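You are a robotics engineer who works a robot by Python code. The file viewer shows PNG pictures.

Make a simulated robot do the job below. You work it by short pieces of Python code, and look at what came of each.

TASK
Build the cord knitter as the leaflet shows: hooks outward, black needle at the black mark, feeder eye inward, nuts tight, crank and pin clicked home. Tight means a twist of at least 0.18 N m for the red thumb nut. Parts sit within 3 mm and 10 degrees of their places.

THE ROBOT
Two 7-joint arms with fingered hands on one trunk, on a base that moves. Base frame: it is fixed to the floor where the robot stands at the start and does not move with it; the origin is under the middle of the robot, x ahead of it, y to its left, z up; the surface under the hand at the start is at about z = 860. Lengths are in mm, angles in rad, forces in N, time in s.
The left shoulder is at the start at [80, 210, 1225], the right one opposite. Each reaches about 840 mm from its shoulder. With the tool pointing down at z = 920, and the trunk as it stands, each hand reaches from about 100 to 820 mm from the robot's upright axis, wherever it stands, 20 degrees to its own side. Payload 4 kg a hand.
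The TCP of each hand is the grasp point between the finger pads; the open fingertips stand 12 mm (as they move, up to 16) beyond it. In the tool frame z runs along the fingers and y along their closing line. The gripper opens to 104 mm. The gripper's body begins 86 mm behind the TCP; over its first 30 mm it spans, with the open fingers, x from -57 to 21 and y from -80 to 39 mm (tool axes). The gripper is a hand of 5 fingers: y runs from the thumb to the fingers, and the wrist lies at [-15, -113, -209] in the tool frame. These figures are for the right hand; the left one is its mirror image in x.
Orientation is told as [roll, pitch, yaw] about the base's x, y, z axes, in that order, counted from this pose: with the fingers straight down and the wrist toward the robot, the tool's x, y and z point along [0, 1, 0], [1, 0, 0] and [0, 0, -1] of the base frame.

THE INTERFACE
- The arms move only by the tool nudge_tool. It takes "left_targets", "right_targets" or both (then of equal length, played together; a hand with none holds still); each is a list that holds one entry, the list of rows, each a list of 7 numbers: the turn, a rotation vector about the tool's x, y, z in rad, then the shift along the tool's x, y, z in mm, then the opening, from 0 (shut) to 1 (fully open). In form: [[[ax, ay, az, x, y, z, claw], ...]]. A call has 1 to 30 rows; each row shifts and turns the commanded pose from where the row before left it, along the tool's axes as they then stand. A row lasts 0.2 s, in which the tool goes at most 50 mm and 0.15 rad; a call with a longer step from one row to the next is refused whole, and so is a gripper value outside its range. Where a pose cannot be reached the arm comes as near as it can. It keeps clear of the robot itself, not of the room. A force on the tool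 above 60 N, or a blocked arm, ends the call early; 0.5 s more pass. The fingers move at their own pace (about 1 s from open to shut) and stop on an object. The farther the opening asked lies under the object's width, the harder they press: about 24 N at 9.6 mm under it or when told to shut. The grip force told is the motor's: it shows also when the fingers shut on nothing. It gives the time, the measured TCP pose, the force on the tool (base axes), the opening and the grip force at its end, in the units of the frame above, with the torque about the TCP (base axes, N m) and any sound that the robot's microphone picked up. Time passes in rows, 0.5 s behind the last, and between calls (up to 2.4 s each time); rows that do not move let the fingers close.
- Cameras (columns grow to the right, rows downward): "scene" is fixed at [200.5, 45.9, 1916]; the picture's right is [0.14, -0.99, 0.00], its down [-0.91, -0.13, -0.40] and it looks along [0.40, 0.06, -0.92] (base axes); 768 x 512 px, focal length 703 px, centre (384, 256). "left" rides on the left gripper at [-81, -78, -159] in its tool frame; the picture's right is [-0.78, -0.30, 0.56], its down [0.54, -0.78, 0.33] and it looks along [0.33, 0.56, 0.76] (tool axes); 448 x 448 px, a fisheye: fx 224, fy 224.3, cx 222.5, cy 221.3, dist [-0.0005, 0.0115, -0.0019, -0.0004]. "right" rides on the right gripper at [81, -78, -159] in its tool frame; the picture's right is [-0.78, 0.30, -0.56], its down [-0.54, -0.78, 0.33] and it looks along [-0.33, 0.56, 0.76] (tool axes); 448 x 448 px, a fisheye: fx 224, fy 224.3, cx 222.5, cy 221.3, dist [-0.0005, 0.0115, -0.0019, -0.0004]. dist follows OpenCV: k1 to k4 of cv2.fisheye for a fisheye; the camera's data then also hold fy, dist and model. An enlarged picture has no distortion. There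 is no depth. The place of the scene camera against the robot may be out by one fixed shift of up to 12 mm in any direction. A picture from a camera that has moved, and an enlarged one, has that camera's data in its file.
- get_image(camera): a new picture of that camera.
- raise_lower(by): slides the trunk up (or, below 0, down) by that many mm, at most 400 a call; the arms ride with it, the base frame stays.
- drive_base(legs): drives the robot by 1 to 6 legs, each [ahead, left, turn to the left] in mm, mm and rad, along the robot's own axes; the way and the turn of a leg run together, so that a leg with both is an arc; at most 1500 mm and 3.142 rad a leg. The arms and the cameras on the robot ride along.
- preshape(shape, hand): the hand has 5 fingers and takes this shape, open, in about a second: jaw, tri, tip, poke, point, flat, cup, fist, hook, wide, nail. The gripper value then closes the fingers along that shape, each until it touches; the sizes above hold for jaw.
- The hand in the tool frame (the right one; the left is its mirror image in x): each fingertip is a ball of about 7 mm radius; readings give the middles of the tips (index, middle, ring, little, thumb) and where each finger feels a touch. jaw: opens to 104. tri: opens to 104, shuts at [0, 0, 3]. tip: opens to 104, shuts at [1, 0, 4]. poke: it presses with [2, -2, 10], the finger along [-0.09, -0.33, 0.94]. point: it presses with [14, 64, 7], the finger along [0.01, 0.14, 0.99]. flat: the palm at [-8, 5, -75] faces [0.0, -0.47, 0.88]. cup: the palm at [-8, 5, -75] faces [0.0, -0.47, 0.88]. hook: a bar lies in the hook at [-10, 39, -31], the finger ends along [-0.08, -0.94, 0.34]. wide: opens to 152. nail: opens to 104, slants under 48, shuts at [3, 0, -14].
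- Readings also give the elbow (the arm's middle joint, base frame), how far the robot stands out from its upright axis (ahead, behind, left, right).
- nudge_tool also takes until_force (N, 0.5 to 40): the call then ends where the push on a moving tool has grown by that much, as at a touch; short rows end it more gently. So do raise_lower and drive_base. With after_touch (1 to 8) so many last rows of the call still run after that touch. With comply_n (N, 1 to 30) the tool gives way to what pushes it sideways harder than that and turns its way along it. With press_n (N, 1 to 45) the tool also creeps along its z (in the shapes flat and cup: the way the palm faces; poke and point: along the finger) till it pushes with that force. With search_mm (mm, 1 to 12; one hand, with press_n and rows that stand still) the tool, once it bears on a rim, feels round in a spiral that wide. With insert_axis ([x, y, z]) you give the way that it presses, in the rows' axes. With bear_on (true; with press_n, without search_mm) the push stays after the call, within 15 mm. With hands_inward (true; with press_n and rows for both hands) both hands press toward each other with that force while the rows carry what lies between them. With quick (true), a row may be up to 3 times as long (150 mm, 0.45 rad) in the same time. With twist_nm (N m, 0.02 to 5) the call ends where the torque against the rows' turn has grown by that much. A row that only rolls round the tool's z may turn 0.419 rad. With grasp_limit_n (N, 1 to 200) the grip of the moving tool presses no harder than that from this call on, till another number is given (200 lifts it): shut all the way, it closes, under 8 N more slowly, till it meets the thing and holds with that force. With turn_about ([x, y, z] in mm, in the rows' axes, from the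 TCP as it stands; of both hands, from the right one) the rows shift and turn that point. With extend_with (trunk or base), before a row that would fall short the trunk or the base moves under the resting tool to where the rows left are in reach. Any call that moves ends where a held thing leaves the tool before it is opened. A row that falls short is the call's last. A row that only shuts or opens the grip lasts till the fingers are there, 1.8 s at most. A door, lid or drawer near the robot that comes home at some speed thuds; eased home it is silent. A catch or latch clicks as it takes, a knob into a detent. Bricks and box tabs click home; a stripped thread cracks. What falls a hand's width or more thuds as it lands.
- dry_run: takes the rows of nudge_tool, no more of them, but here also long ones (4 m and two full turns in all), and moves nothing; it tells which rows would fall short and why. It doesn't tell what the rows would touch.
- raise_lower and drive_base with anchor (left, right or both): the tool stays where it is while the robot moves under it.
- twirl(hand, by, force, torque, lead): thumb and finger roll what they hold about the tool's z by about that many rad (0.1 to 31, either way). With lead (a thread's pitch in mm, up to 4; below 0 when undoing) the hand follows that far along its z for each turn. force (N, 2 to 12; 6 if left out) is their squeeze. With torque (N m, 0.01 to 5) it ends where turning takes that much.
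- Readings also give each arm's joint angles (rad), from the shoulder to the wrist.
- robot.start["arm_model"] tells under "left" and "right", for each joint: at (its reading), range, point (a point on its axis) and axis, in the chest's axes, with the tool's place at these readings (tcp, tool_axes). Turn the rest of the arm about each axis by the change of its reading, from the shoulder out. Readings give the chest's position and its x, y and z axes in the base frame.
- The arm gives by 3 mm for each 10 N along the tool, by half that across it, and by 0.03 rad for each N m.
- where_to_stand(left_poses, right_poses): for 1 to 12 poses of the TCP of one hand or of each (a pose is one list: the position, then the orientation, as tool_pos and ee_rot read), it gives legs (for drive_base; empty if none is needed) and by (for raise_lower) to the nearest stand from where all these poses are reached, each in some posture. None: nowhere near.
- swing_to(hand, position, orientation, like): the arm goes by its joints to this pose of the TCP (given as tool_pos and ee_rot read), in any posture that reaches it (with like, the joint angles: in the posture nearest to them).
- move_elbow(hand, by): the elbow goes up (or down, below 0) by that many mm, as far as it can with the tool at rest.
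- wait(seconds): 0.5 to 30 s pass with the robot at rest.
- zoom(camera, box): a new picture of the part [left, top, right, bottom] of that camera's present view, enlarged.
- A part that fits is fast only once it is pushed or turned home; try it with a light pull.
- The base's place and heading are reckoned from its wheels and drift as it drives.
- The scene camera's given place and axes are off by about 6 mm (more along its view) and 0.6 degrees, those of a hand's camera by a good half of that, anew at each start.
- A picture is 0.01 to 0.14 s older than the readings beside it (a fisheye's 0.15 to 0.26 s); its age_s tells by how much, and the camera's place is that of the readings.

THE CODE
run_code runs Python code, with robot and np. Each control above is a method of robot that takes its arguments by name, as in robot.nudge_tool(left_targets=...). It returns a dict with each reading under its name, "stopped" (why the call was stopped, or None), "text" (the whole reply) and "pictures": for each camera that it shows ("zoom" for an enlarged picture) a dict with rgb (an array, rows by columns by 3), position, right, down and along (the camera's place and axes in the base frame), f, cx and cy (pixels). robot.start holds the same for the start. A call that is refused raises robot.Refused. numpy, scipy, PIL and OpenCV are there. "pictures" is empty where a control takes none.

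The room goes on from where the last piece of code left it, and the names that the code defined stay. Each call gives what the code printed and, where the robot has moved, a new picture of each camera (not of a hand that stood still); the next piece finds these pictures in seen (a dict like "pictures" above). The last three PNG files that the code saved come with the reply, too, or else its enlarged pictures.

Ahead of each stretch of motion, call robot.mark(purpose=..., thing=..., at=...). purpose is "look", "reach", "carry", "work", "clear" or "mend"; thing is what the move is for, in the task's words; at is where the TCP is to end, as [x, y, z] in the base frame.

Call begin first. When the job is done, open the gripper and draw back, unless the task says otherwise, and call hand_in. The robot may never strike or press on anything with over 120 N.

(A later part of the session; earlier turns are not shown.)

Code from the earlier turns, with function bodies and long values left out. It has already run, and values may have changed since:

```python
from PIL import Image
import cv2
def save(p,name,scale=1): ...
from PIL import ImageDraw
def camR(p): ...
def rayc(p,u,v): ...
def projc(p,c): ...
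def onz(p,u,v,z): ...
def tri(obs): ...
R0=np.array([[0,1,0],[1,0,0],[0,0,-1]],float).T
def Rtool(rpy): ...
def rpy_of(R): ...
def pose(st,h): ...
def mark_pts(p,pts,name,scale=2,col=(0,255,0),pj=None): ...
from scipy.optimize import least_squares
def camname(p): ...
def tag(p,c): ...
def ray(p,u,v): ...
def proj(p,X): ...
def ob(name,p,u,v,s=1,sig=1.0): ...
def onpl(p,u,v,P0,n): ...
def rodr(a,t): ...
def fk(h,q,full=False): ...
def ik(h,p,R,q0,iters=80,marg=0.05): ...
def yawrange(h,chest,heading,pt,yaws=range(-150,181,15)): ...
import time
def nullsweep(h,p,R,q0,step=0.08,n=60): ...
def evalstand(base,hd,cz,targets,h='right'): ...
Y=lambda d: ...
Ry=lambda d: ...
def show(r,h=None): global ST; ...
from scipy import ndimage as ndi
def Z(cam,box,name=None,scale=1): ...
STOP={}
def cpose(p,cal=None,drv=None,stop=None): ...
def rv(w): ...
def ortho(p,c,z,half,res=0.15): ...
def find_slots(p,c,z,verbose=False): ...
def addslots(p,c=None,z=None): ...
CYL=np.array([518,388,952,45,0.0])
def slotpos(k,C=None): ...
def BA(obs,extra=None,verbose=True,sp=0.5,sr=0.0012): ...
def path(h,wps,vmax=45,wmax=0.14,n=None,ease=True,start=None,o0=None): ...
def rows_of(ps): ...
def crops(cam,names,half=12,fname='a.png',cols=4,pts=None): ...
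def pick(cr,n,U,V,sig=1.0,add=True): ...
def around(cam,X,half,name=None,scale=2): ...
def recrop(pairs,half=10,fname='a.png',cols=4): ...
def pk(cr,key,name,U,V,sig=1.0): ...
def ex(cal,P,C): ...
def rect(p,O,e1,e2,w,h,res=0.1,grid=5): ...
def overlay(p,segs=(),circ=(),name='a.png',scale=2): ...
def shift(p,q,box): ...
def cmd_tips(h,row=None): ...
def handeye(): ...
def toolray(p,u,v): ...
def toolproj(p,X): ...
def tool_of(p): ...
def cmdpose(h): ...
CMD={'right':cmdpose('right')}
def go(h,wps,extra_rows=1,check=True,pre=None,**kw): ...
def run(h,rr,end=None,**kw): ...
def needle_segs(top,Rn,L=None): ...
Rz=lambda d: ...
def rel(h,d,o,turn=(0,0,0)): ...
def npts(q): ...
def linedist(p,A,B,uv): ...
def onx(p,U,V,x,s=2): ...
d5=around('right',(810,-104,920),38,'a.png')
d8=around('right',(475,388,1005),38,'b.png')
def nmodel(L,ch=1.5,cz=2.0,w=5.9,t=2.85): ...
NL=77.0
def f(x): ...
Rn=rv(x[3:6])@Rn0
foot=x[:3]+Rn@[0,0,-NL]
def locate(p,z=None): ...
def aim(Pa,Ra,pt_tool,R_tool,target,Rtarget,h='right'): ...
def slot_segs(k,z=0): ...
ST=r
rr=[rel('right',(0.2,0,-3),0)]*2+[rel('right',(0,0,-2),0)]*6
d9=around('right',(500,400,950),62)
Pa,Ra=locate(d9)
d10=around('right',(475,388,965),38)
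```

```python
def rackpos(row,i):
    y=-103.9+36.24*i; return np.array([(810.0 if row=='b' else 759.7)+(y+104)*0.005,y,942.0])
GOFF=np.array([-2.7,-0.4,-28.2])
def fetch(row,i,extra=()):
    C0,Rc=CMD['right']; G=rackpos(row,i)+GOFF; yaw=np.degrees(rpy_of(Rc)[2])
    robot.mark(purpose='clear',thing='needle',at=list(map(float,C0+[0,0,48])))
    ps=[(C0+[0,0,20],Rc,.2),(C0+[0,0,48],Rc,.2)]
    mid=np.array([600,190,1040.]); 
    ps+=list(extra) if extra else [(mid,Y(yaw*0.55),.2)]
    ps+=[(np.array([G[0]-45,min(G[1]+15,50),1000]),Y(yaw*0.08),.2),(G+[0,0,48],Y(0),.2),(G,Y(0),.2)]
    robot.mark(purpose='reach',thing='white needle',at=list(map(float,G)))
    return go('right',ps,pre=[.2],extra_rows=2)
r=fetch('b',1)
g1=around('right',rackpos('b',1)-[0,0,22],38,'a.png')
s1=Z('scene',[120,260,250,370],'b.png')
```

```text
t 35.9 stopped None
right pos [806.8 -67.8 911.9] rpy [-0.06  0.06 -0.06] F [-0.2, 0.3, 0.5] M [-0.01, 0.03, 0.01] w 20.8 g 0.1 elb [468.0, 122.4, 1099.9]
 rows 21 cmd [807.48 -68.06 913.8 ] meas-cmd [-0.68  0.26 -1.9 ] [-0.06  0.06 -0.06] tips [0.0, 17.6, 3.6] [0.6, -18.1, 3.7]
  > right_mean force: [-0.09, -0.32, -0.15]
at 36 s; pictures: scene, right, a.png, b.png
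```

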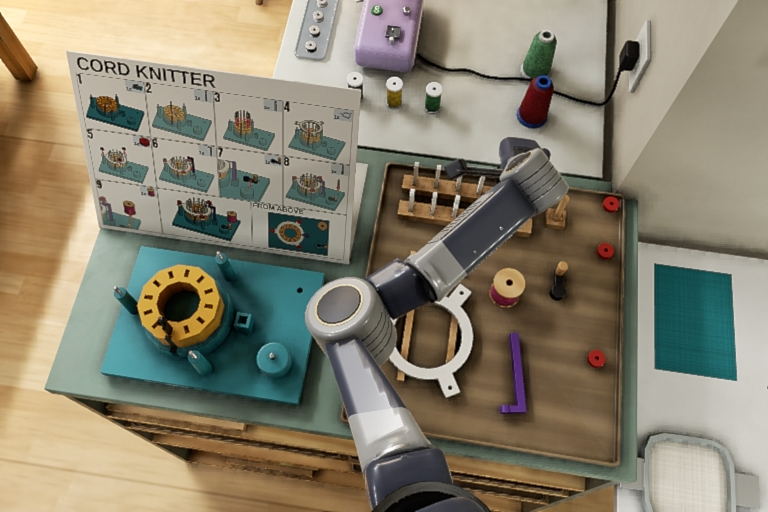

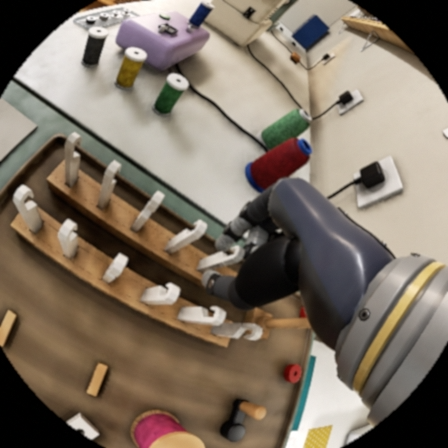

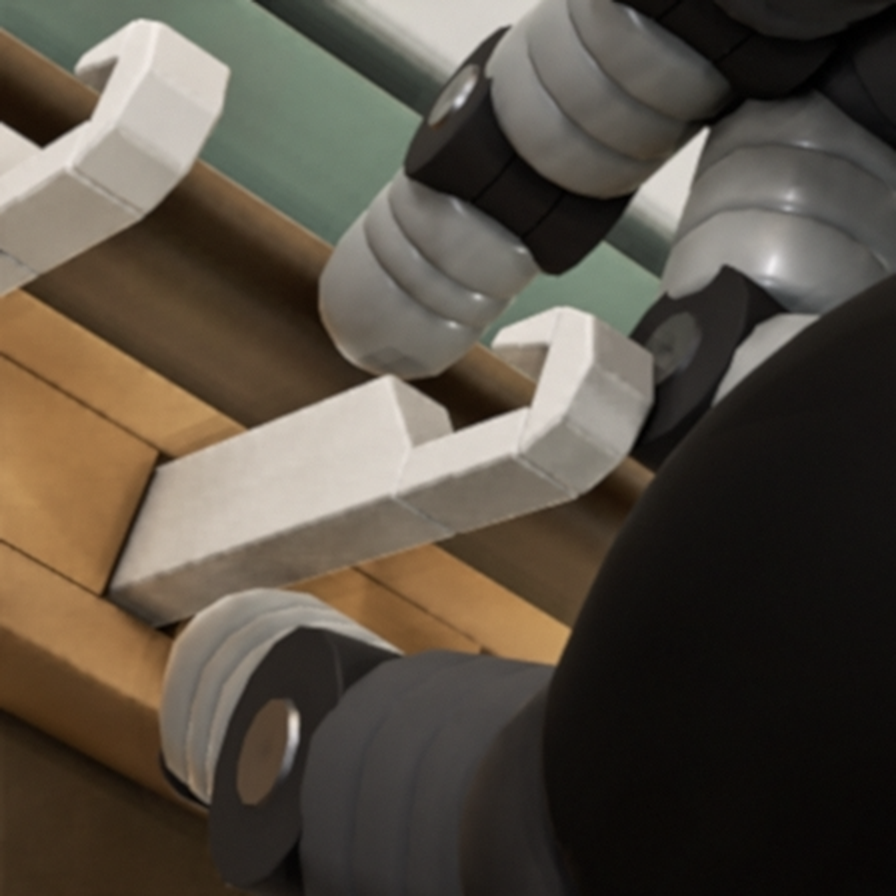

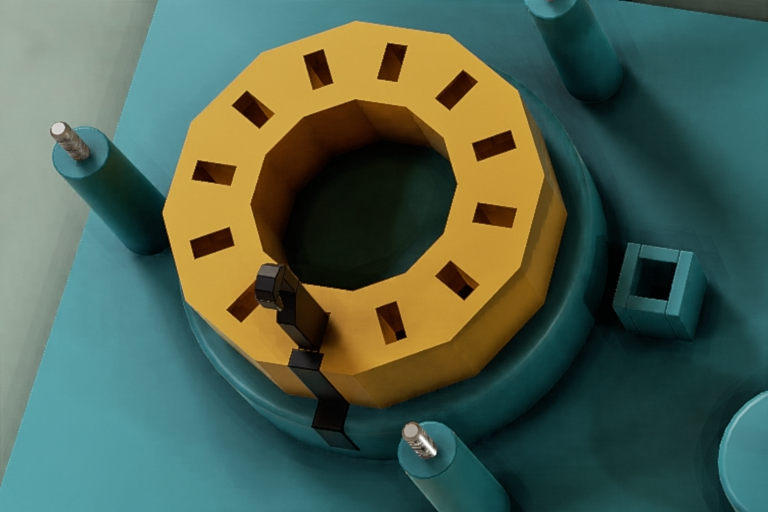

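```python
from scipy.optimize import minimize
W_,T_=5.95,2.95
PROF=np.array([(-W_+1.8,-NL),(-W_,-NL+3),(-W_,-5.8),(-4.15,-1.7),(0,0),(4.15,-1.7),(W_,-5.8),(W_,-12.6),(4.9,-13.4),(2.9,-5.8),(-2.3,-5.8),(-2.3,-20),(W_,-26.4),(W_,-NL+3),(W_-1.8,-NL)])
def inside(Pn):
    c=(PROF*100).astype(np.int32).reshape(-1,1,2)
    return np.array([abs(p[1])<T_-0.05 and cv2.pointPolygonTest(c,(float(p[0]*100),float(p[2]*100)),True)>5 for p in Pn])
def segdist(X,A,B):
    t=np.clip((X-A)@(B-A)/((B-A)@(B-A)),0,1); return np.linalg.norm(X-A-t[:,None]*(B-A),axis=1)
def nsamples(top,Rn,thumb_y,zmin=-99,step=1.0):
    cam=handeye()[0]; E=[]
    for i in range(len(PROF)):
        a,b=PROF[i],PROF[(i+1)%len(PROF)]
        for s in (-T_,T_): E.append(((a[0],s,a[1]),(b[0],s,b[1])))
        E.append(((a[0],-T_,a[1]),(a[0],T_,a[1])))
    S=[];D=[];cn=Rn.T@(cam-top)
    th=[np.array([0,thumb_y+2,2.5]),np.array([0,thumb_y-10,-19.]),np.array([0,thumb_y-20,-55.])]
    for A,B in E:
        A,B=np.array(A),np.array(B); Ln=np.linalg.norm(B-A); n=max(1,int(Ln/step))
        for t in (np.arange(n)+.5)/n:
            X=A+t*(B-A)
            if X[2]<zmin: continue
            d=(cn-X)/np.linalg.norm(cn-X)
            if inside(X+np.arange(0.3,20,0.6)[:,None]*d).any(): continue
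            Xt=top+(Rn@(X+np.arange(0,90,2.)[:,None]*d).T).T
            if (segdist(Xt,th[0],th[1])<9.5).any() or (segdist(Xt,th[1],th[2])<12).any(): continue
            S.append(X);D.append((B-A)/Ln)
    return np.array(S),np.array(D)
def tproj(p,X):
    t,R=handeye(); C=(X-t)@R; return np.c_[p['cx']+p['f']*C[:,0]/C[:,2],p['cy']+p['f']*C[:,1]/C[:,2]]
def grads(p,s):
    im=np.asarray(p['rgb']).astype(np.float32); im=(im/255)**1.3*255
    return [[ndi.gaussian_filter(im[...,c],s,order=o) for c in range(3)] for o in ((0,1),(1,0))]
def escore(p,G,X,Dv,cap):
    u=tproj(p,X); e=tproj(p,X+0.5*Dv)-u; e/=np.linalg.norm(e,axis=1)[:,None]; co=[u[:,1]-.5,u[:,0]-.5]
    g=np.sqrt(sum((-e[:,1]*ndi.map_coordinates(G[0][c],co,order=1)+e[:,0]*ndi.map_coordinates(G[1][c],co,order=1))**2 for c in range(3)))
    return np.mean(np.log1p(g/cap))
def nfit(p,away,top0=(-0.8,1.8,-28.3),zmin=-99,sig=(3,3,0.5,0.04,0.04,0.06),name='a.png',rng=3.0,extra=()):
    Rn0=R0.T@Rz(0 if away else 180); top0=np.array(top0,float); gp=np.array([0,0,-32.])
    S,D=nsamples(top0,Rn0,ST['right_fingertips'][4][1],zmin); sig=np.array(sig)
    def place(x):
        R=rv(x[3:])@Rn0; return top0+Rn0@gp+x[:3]-R@gp,R
    def cost(y,G):
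        top,R=place(y*sig); return -escore(p,G,top+S@R.T,D@R.T,5.0)+0.004*(y@y)
    G=grads(p,3.0); best=min(((cost(np.r_[a,b,0,0,0,0]/sig,G),a,b) for a in np.arange(-rng,rng+.1,.5) for b in np.arange(-rng,rng+.1,.5)))
    y=np.r_[best[1],best[2],0,0,0,0]/sig
    for s in (3.0,1.3):
        G=grads(p,s); y=minimize(cost,y,args=(G,),method='BFGS',options=dict(eps=1e-3,maxiter=60,gtol=1e-4)).x
    top,R=place(y*sig); ft=top+R@[0,0,-NL]
    print('needle: score %.2f'%-cost(y,G),'grip',top+R@gp,'rot',np.degrees((y*sig)[3:]),'foot',ft)
    if name:
        im=Image.fromarray(overlay(p,segs=extra,name=None)); d=ImageDraw.Draw(im)
        for u,v in tproj(p,top+S@R.T)*2: d.ellipse([u-1,v-1,u+1,v+1],fill=(255,0,0))
        im.save(name)
    return top+R@gp,ft,R
t0=time.time()
nfit(g1,True,zmin=-58); print(time.time()-t0)
keep=ST['right_fingertips'][4][1]; ST['right_fingertips'][4][1]=-12
nfit(d5,False,zmin=-58,name='b.png'); nfit(d8,False,name='c.png'); ST['right_fingertips'][4][1]=keep
```

```text
needle: score 1.94 grip [-1.83  2.52  3.68] rot [0.6  0.6  0.44] foot [-1.36  2.05 48.67]
1.6177184581756592
needle: score 1.01 grip [-0.99  1.42  3.82] rot [ 0.81  0.27 -0.82] foot [-0.78  0.78 48.81]
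needle: score 1.11 grip [-0.73  1.6   3.92] rot [ 2.53  0.66 -1.34] foot [-0.24 -0.39 48.88]
at 36 s; pictures: a.png, b.png, c.png
```

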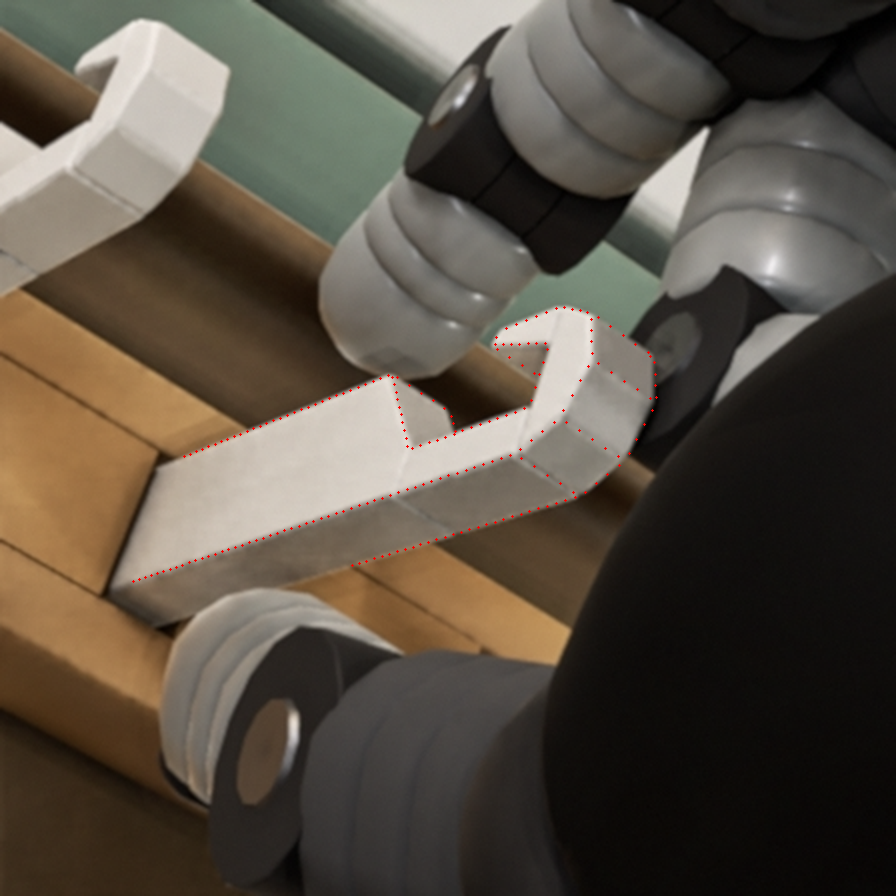

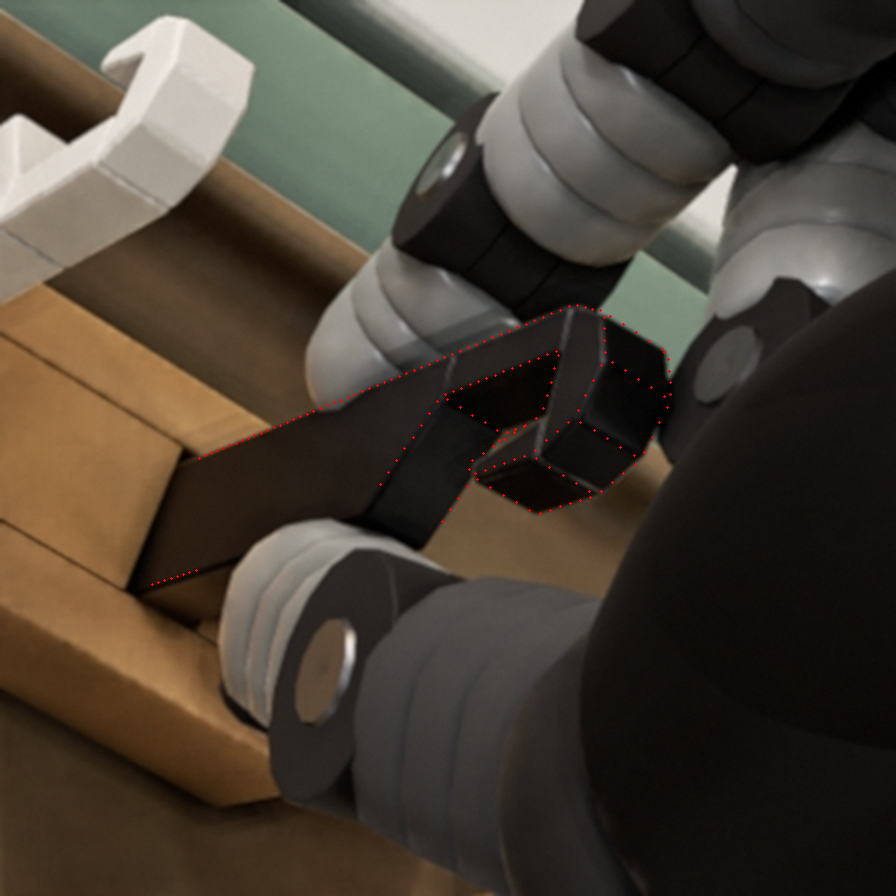

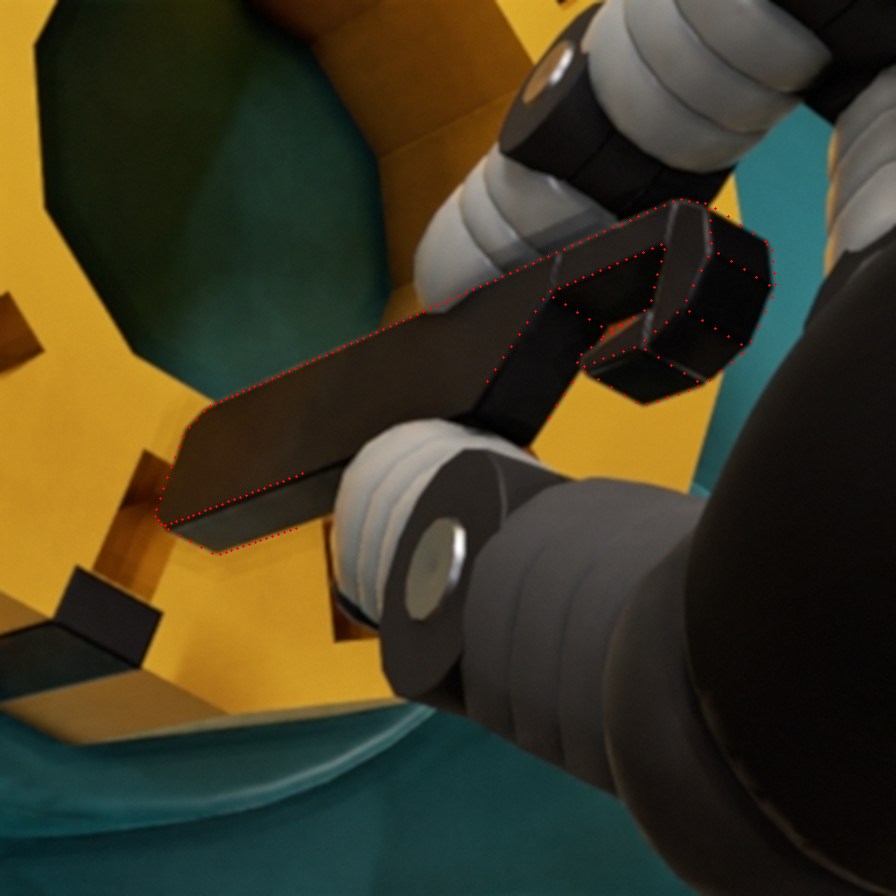

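```python
def close_on(g,dz=0.0):
    C0,Rc=CMD['right']; d=Rc@np.array([np.clip(g[0]+0.6,-2.5,2.5)*0.8,np.clip(g[1]-1.6,-2.5,2.5)*0.7,-dz])
    r=run('right',[rel('right',d,0.2),rel('right',(0,0,0),0),rel('right',(0,0,0),0)],end=(C0+d,Rc),grasp_limit_n=6.5)
    assert 7.5<r['right_gripper_width']<12.5,'grip'
    return r
def carry(k,away,hover=6.0,foot=(-0.4,0.3,49)):
    C0,Rc=CMD['right']; yaw=(k if away else k-180); yaw=(yaw+170)%360-170; R=Y(yaw)
    Pe=slotpos(k)+[0,0,hover]-R@np.array(foot)+[0,-0.8,0]
    robot.mark(purpose='carry',thing='white needle',at=list(map(float,Pe)))
    up=np.array([Pe[0],Pe[1],1058.]); v=up-[640,130,1060]; v[2]=0; v/=np.linalg.norm(v)
    return go('right',[(C0+[0,0,24],Rc,0),(C0+[-3,0,85],Rc,0),((700,min(C0[1]+60,85),1040),Y(yaw*.25),0),((610,190,1062),Y(yaw*.58),0),(up-25*v+[0,0,6],Y(yaw*.95),0),(up-[0,0,12],R,0),(Pe,R,0)],extra_rows=2,wmax=0.148,vmax=48)
r=close_on([-1.83,2.52],0.5)
r=carry(150,True)
def survey(k,away):
    global Pa,Ra,foot,Rn,grip
    p=around('right',CYL[:3],68); Pa,Ra=locate(p); SURV.append(p)
    q=around('right',Pa+Ra@[0,0,8],38)
    grip,foot,Rn=nfit(q,away,extra=slot_segs(k)); save(p,'b.png',1)
    print('foot-slot (tool axes)',Ra.T@(Pa+Ra@foot-slotpos(k)))
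SURV=[]
survey(150,True)
```

```text
t 37.6 stopped None
right pos [807.5 -69.1 914.1] rpy [-0.06  0.06 -0.06] F [-0.1, 0.5, 0.8] M [0.0, 0.01, -0.02] w 5.6 g 6.8 elb [470.7, 121.1, 1104.7]
 rows 3 cmd [808.13 -69.04 914.3 ] meas-cmd [-0.63 -0.06 -0.2 ] [-0.06  0.06 -0.06] tips [0.7, 10.2, 4.9] [-0.2, -11.5, 3.3]
  > right_mean force: [-0.15, -0.23, 0.29]
  > right_touch: [[0.4, 5.6, 4.9], -, -, -, [-0.3, -5.3, 3.1]]
Traceback (most recent call last):
  File "code48", line 13, in <module>
    r=close_on([-1.83,2.52],0.5)
  File "code48", line 5, in close_on
    assert 7.5<r['right_gripper_width']<12.5,'grip'
           ^^^^^^^^^^^^^^^^^^^^^^^^^^^^^^^^^
AssertionError: grip
at 38 s; pictures: scene, right
```

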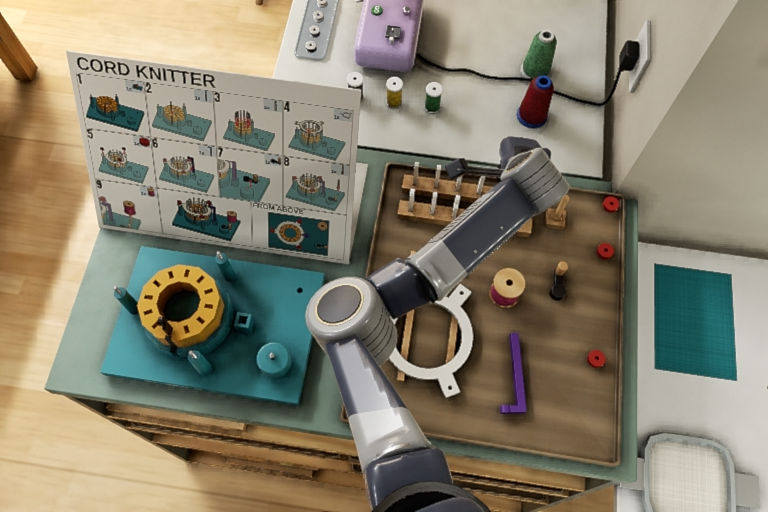

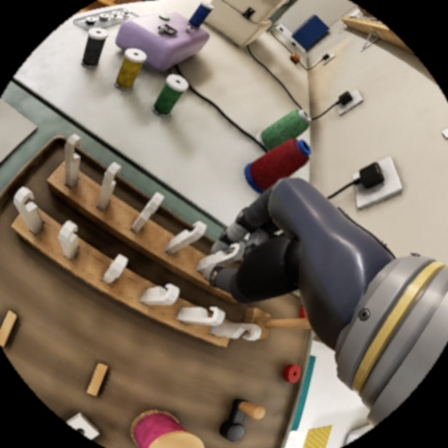

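```python
g2=around('right',rackpos('b',1)-[0,0,22],38)
nfit(g2,True,zmin=-58);
```

```text
needle: score 1.73 grip [-1.25  2.96  3.76] rot [ 3.27  0.38 -2.52] foot [-1.01  0.39 48.69]
at 38 s; pictures: a.png
```

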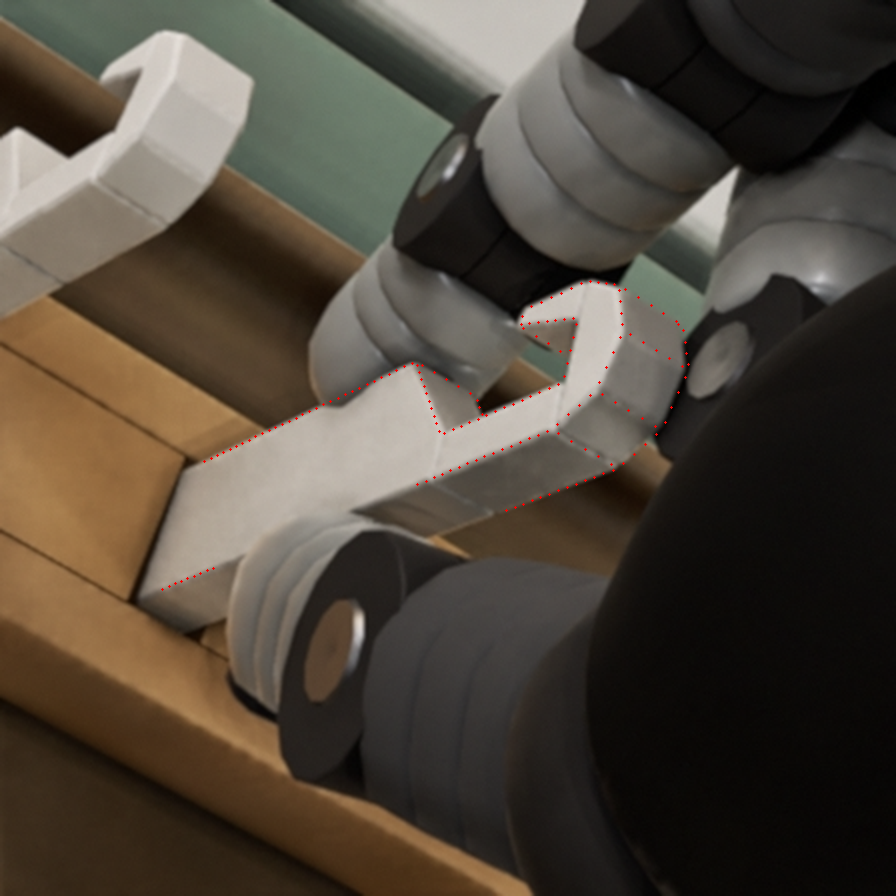

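```python
def close_on(g,dz=0.0):
    C0,Rc=CMD['right']; d=Rc@np.array([np.clip(g[0]+0.7,-2.5,2.5)*0.8,np.clip(g[1]-2.0,-2.5,2.5)*0.7,-dz])
    r=run('right',[rel('right',d,0.2),rel('right',(0,0,0),0),rel('right',(0,0,0),0)],end=(C0+d,Rc),grasp_limit_n=6.5)
    t=r['right_fingertips']; assert 18.5<t[0][1]-t[4][1]<25 and r.get('right_touch'),'grip'
    return r
def carry(k,away,hover=6.0,foot=(-0.6,0.0,48.8),tilt=(3.0,0.4,-2.0)):
    C0,Rc=CMD['right']; yaw=(k if away else k-180); yaw=(yaw+170)%360-170; R=Y(yaw)@rv(np.radians(tilt)).T
    Pe=slotpos(k)+[0,0,hover]-R@np.array(foot)+[0,-0.8,0]
    robot.mark(purpose='carry',thing='white needle',at=list(map(float,Pe)))
    up=np.array([Pe[0],Pe[1],1058.]); v=up-[640,130,1060]; v[2]=0; v/=np.linalg.norm(v)
    return go('right',[(C0+[0,0,24],Rc,0),(C0+[-3,0,85],Rc,0),((700,min(C0[1]+60,85),1040),Y(yaw*.25),0),((610,190,1062),Y(yaw*.58),0),(up-25*v+[0,0,6],Y(yaw*.95),0),(up-[0,0,12],R,0),(Pe,R,0)],extra_rows=2,wmax=0.148,vmax=48)
def survey(k,away):
    global Pa,Ra,foot,Rn,grip
    p=around('right',CYL[:3],68); Pa,Ra=locate(p); SURV.append(p)
    q=around('right',Pa+Ra@[0,0,8],38)
    grip,foot,Rn=nfit(q,away,extra=slot_segs(k)); save(p,'b.png',1)
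    print('foot-slot (tool axes)',Ra.T@(Pa+Ra@foot-slotpos(k)))
SURV=[]
r=carry(150,True)
survey(150,True)
```

```text
t 43.1 stopped None
right pos [ 483.2  407.1 1004.2] rpy [ -0.11  -2.92 148.05] F [0.7, -0.2, 0.1] M [-0.01, -0.01, 0.03] w 5.6 g 6.3 elb [303.0, 287.3, 1267.7]
 rows 24 cmd [ 483.21  407.75 1004.83] meas-cmd [-0.01 -0.65 -0.63] [-0.24  0.05  0.06] tips [1.1, 10.8, 3.9] [-0.2, -11.5, 3.3]
  > right_mean force: [0.01, 0.11, -0.12]
  > right_touch: [[0.4, 6.4, 3.7], -, -, -, [-0.7, -6.4, 3.1]]
slots [0, 30, 60, 90, 210, 240, 270, 300, 330] rms 0.09 tool [ 484.31  405.36 1004.17] -cmd [ 1.1  -2.4  -0.67] [-0.07  0.05  0.06]
needle: score 1.45 grip [-1.71  2.64  4.03] rot [ 4.63  0.12 -2.37] foot [-1.69 -0.99 48.88]
foot-slot (tool axes) [ 1.1  -3.33 -5.39]
at 43 s; pictures: scene, right, a.png, b.png
```

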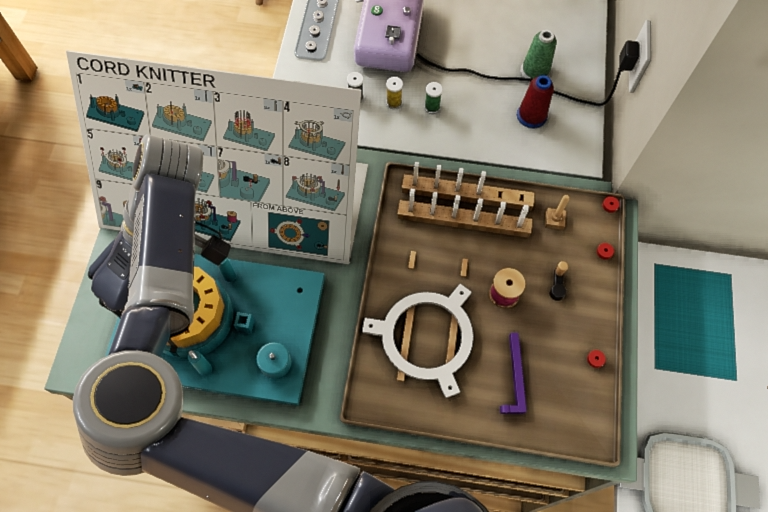

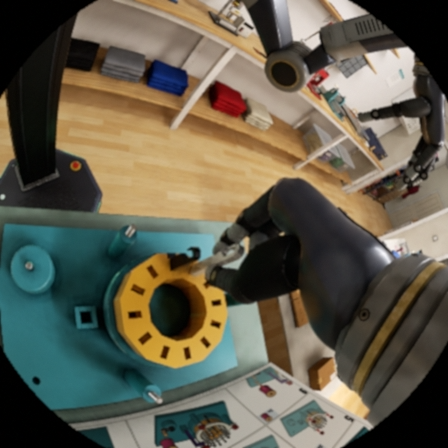

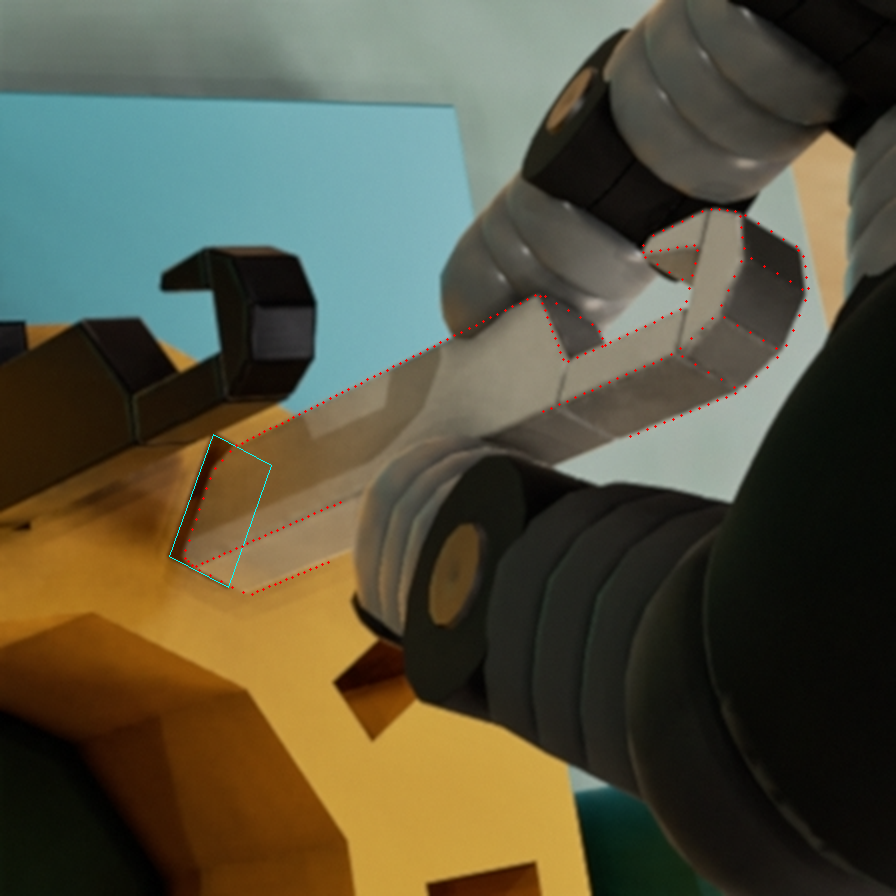

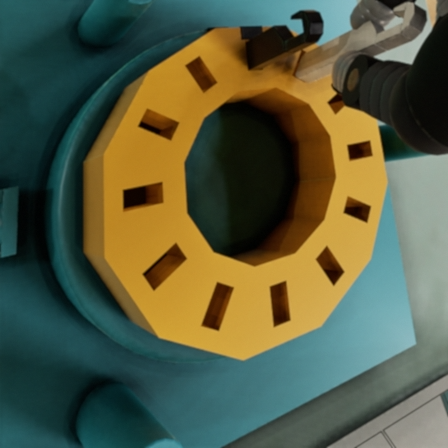

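```python
l2=around('left',(490,405,975),38)
def locate2(p):
    key=(p['cam'],p['stop']); s=find_slots(p,CYL[:2],CYL[2])
    def g(x):
        o,R=cpose(p,stop={key:x}); return np.concatenate([(projc(p,R.T@(slotpos(k)-o))-uv)/0.3 for k,uv in s.items()]+[x/([.002]*3+[1.2]*3)])
    STOP[key]=least_squares(g,np.zeros(6),x_scale=[1e-3]*3+[1]*3).x; return sorted(s)
print(locate2(l2))
overlay(l2,segs=slot_segs(150)+needle_segs(Pa+Ra@(foot+Rn@[0,0,NL]),Ra@Rn,NL)+needle_segs(slotpos(180)+[0,0,50],Rz(180),50),name='a.png');
```

```text
[60, 90, 120]
at 43 s; pictures: a.png
```

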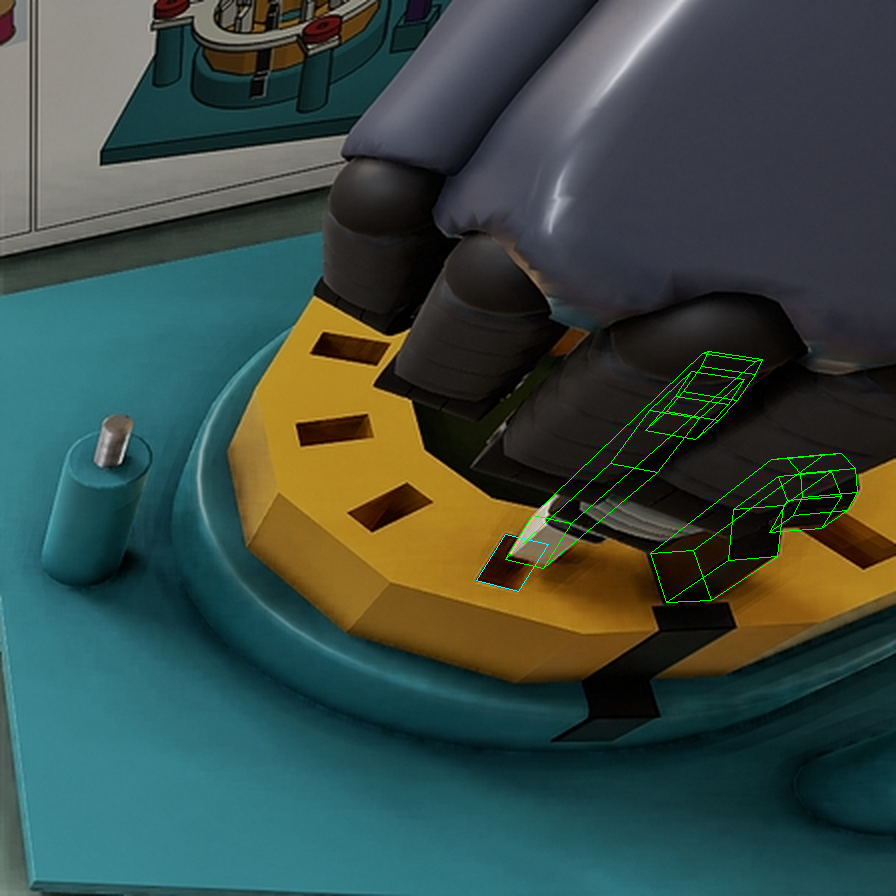

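```python
def insert(k,bias=(0,0)):
    Rk=Rz(k+np.degrees(CYL[4]))
    tgt=slotpos(k)+[0,0,2.5]+Ra@[bias[0],bias[1],0]
    Pc,Rc=aim(Pa,Ra,foot,Rn,tgt,Rk)
    ps=path('right',[(Pc,Rc,0)],start=CMD['right'],vmax=3,wmax=0.03,ease=False,n=2); z=Pc.copy(); ps.append((z,Rc,0))
    for s in [1.5,1.5,2,3,5,5,4.5,3,2,2,2]: z=z-[0,0,s]; ps.append((z,Rc,0))
    r=run('right',rows_of(ps),until_force=2.5)
    depth=Pc[2]-CMD['right'][0][2]-2.5; print('DEPTH %.1f'%depth)
    return depth
dp=insert(150)
q=around('right',slotpos(150)+[0,0,20],38); overlay(q,name='a.png');
```

```text
t 46.3 stopped stopped in row 13 (right hand): the force on the tool changed by as much as was asked; the commanded pose now lies on the row's line, as far along as the tool got
right pos [481.1 409.8 976.4] rpy [  0.    -4.47 147.31] F [-2.2, 1.6, -0.6] M [0.01, -0.01, -0.01] w 4.2 g 6.9 elb [313.4, 290.0, 1254.0]
 rows 14 cmd [482.25 410.1  975.2 ] meas-cmd [-1.15 -0.3   1.2 ] [-0.17 -0.06 -0.05] tips [0.8, 11.2, 5.7] [0.6, -10.9, 3.3]
  > right_touch: [[1.1, 5.5, 4.2], -, -, -, [-0.3, -6.9, 4.4]]
  > stopped in row 13 (right hand): the force on the tool changed by as much as was asked; the commanded pose now lies on the row's line, as far along as the tool got
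DEPTH 24.4
at 46 s; pictures: scene, right, a.png
```

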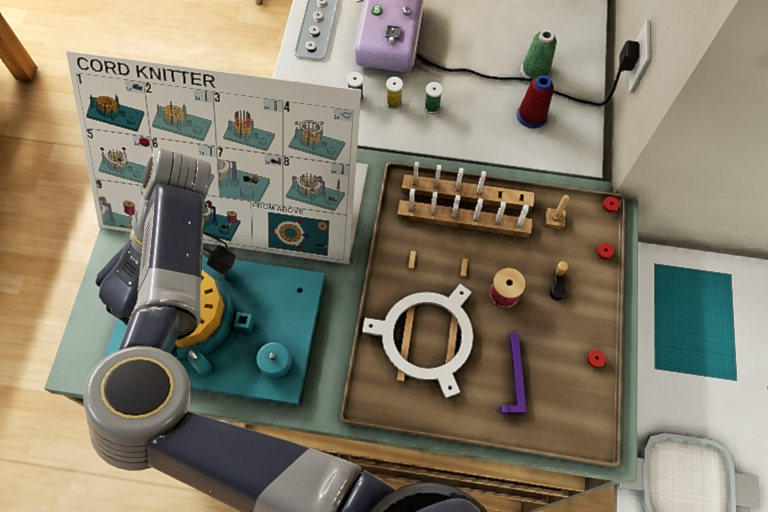

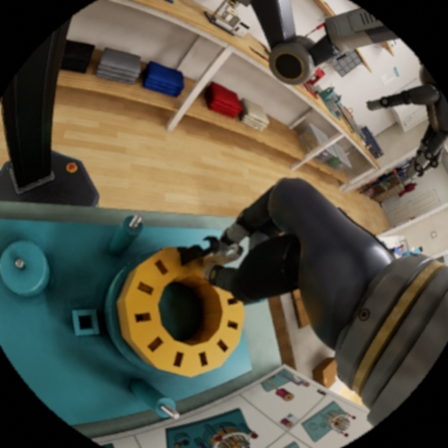

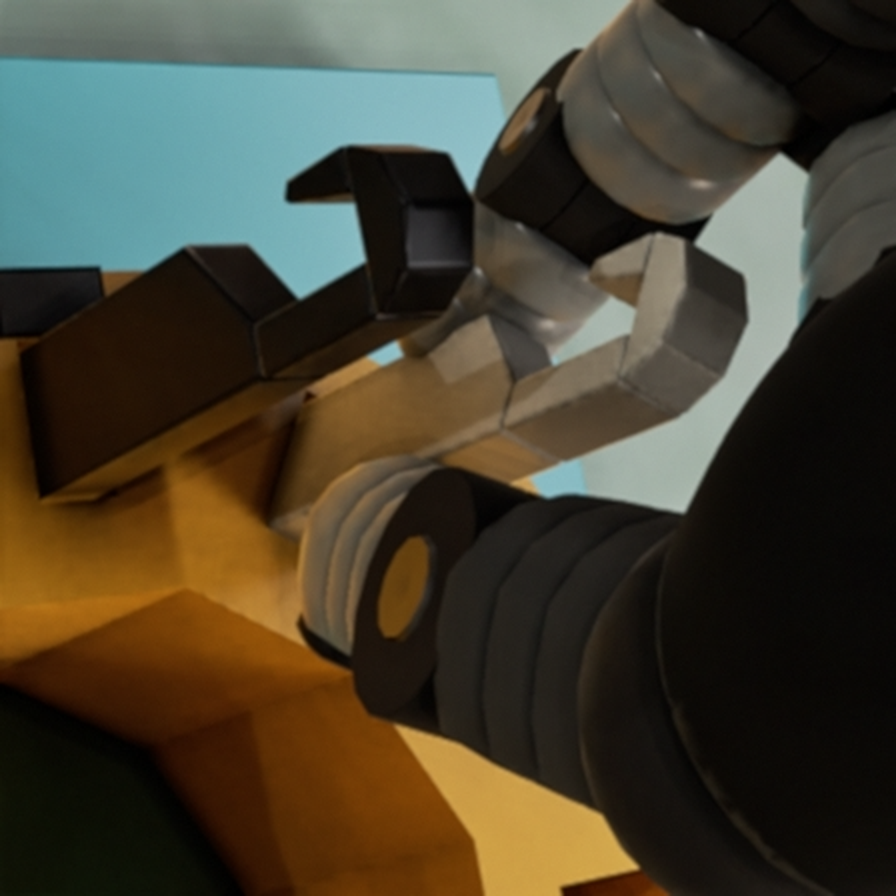

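```python
GOFF=np.array([-2.3,-1.0,-27.7])
def fetch(row,i):
    C0,Rc=CMD['right']; G=rackpos(row,i)+GOFF; yaw=np.degrees(rpy_of(Rc)[2])
    top=np.array([C0[0],C0[1],1022.]); v=np.array([620,170,0.])-top; v[2]=0; v/=np.linalg.norm(v)
    ps=[(C0+[0,0,20],Rc,.2),(top,Rc,.2),(top+50*v+[0,0,14],Y(yaw*.85),.2),((610,180,1040),Y(yaw*0.5),.2)]
    ps+=[(np.array([G[0]-45,min(G[1]+15,50),998]),Y(yaw*0.1),.2),(G+[0,0,46],Y(0),.2),(G,Y(0),.2)]
    robot.mark(purpose='reach',thing='white needle',at=list(map(float,G)))
    return go('right',ps,pre=[.2],extra_rows=2,wmax=0.148,vmax=48)
def precheck(row,i,away):
    global grip0
    g=around('right',rackpos(row,i)-[0,0,22],38)
    grip0=nfit(g,away,zmin=-58,sig=(3,3,0.5,0.02,0.02,0.06))[0]
def cylcheck(ks,name='b.png'):
    s=Z('scene',[120,245,250,360]); sg=[]
    for k in ks: sg+=needle_segs(slotpos(k)+[0,0,50],Rz(k),50)[:2]
    overlay(s,segs=sg,name=name,scale=1.3)
r=fetch('b',2); precheck('b',2,True); cylcheck([180,150])
```

```text
t 52.9 stopped None
right pos [807.5 -31.  914.8] rpy [-0.06  0.06 -0.17] F [-0.1, -1.0, 0.3] M [0.01, 0.05, 0.0] w 19.2 g 0.0 elb [479.7, 151.3, 1195.6]
 rows 25 cmd [808.06 -32.42 914.3 ] meas-cmd [-0.56  1.42  0.5 ] [-0.06  0.06 -0.17] tips [0.3, 17.7, 3.9] [0.5, -19.0, 2.9]
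  > right_mean force: [0.08, 0.07, 0.14]
needle: score 1.82 grip [-0.05 -0.73  4.47] rot [-0.06  0.08  1.63] foot [ 0.02 -0.68 49.47]
at 53 s; pictures: scene, right, a.png, b.png
```

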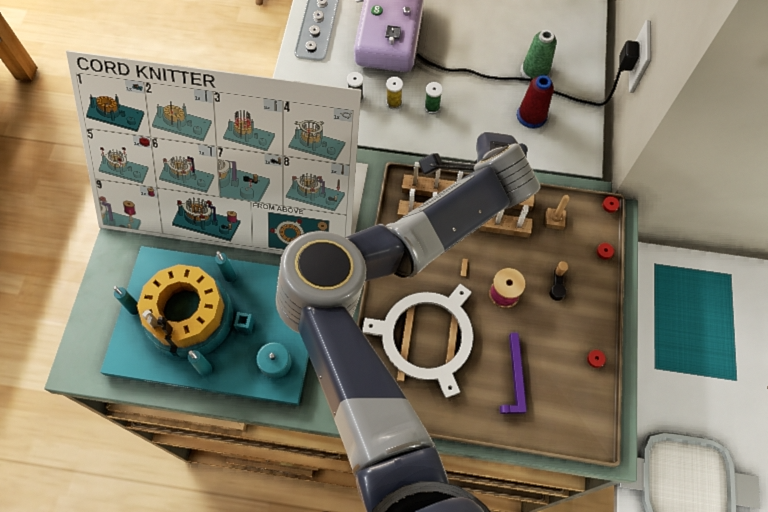

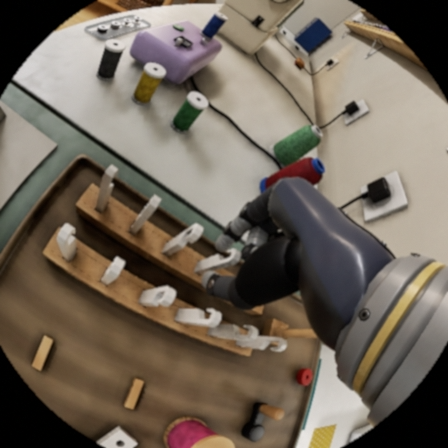

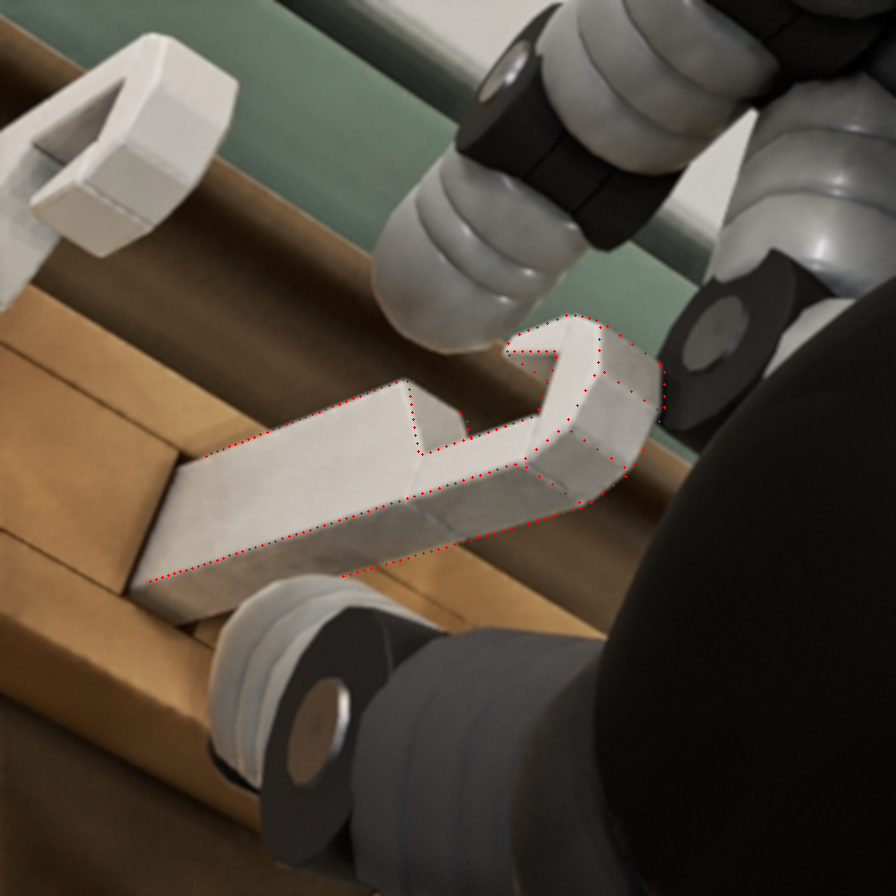

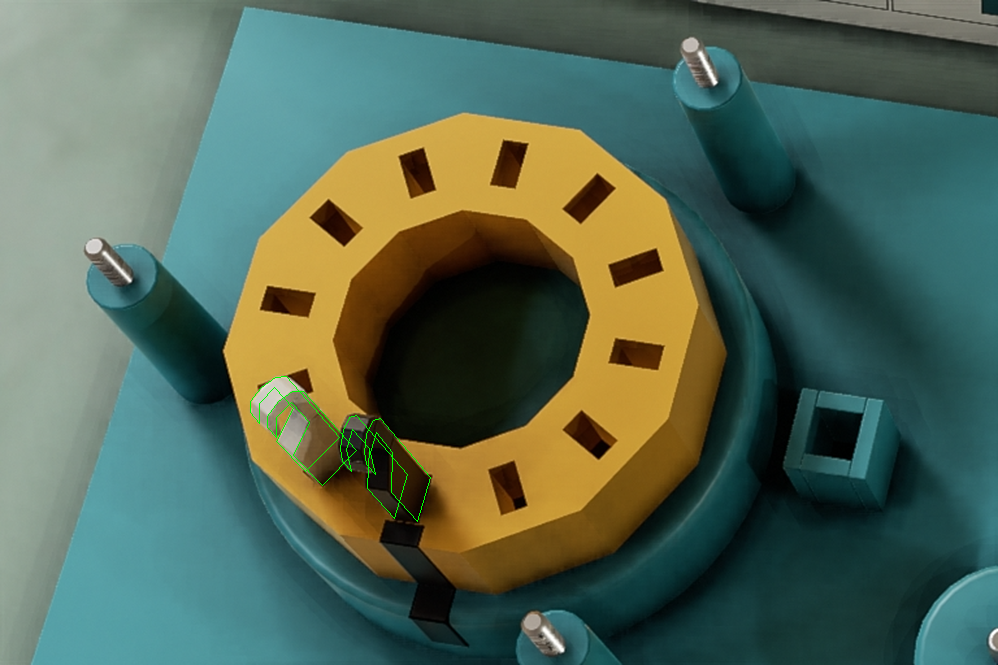

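```python
TILT=(3.8,0.3,-1.5); FOOT=(-1.0,-0.6,48.8)
r=close_on([-0.3,-0.4],-0.8)
r=carry(120,True,foot=FOOT,tilt=TILT)
survey(120,True)
```

```text
t 54.6 stopped None
right pos [806.7 -32.5 914.4] rpy [-0.06  0.06 -0.17] F [0.4, 0.0, 0.1] M [0.03, 0.02, -0.02] w 6.4 g 6.7 elb [478.6, 152.7, 1197.4]
 rows 3 cmd [806.38 -32.1  913.5 ] meas-cmd [ 0.32 -0.4   0.9 ] [-0.06  0.06 -0.17] tips [1.2, 9.5, 4.2] [0.1, -11.2, 3.5]
  > right_mean force: [-0.15, 0.24, -0.11]
  > right_touch: [[0.9, 7.4, 3.7], -, -, -, [0.6, -5.1, 4.1]]
t 59.1 stopped None
right pos [ 498.2  423.6 1005.6] rpy [ -0.46  -3.67 118.72] F [-0.3, 0.3, 0.1] M [0.04, 0.01, -0.02] w 6.9 g 6.3 elb [270.9, 298.8, 1251.3]
 rows 21 cmd [ 498.27  423.44 1004.83] meas-cmd [-0.07  0.16  0.77] [-0.02 -0.25  0.2 ] tips [1.2, 9.5, 4.2] [0.1, -11.2, 3.5]
  > right_mean force: [-0.23, -0.07, -0.25]
  > right_touch: [[1.2, 6.8, 4.8], -, -, -, [-0.4, -4.8, 3.3]]
slots [0, 30, 60, 210, 240, 270, 300, 330] rms 0.09 tool [ 498.71  420.34 1004.78] -cmd [ 0.44 -3.11 -0.05] [ 0.06 -0.07  0.2 ]
needle: score 0.76 grip [-0.95  1.21  3.7 ] rot [ 1.04  0.87 -3.  ] foot [-0.29  0.38 48.69]
foot-slot (tool axes) [ 2.1  -2.23 -6.3 ]
at 59 s; pictures: scene, right, a.png, b.png
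```

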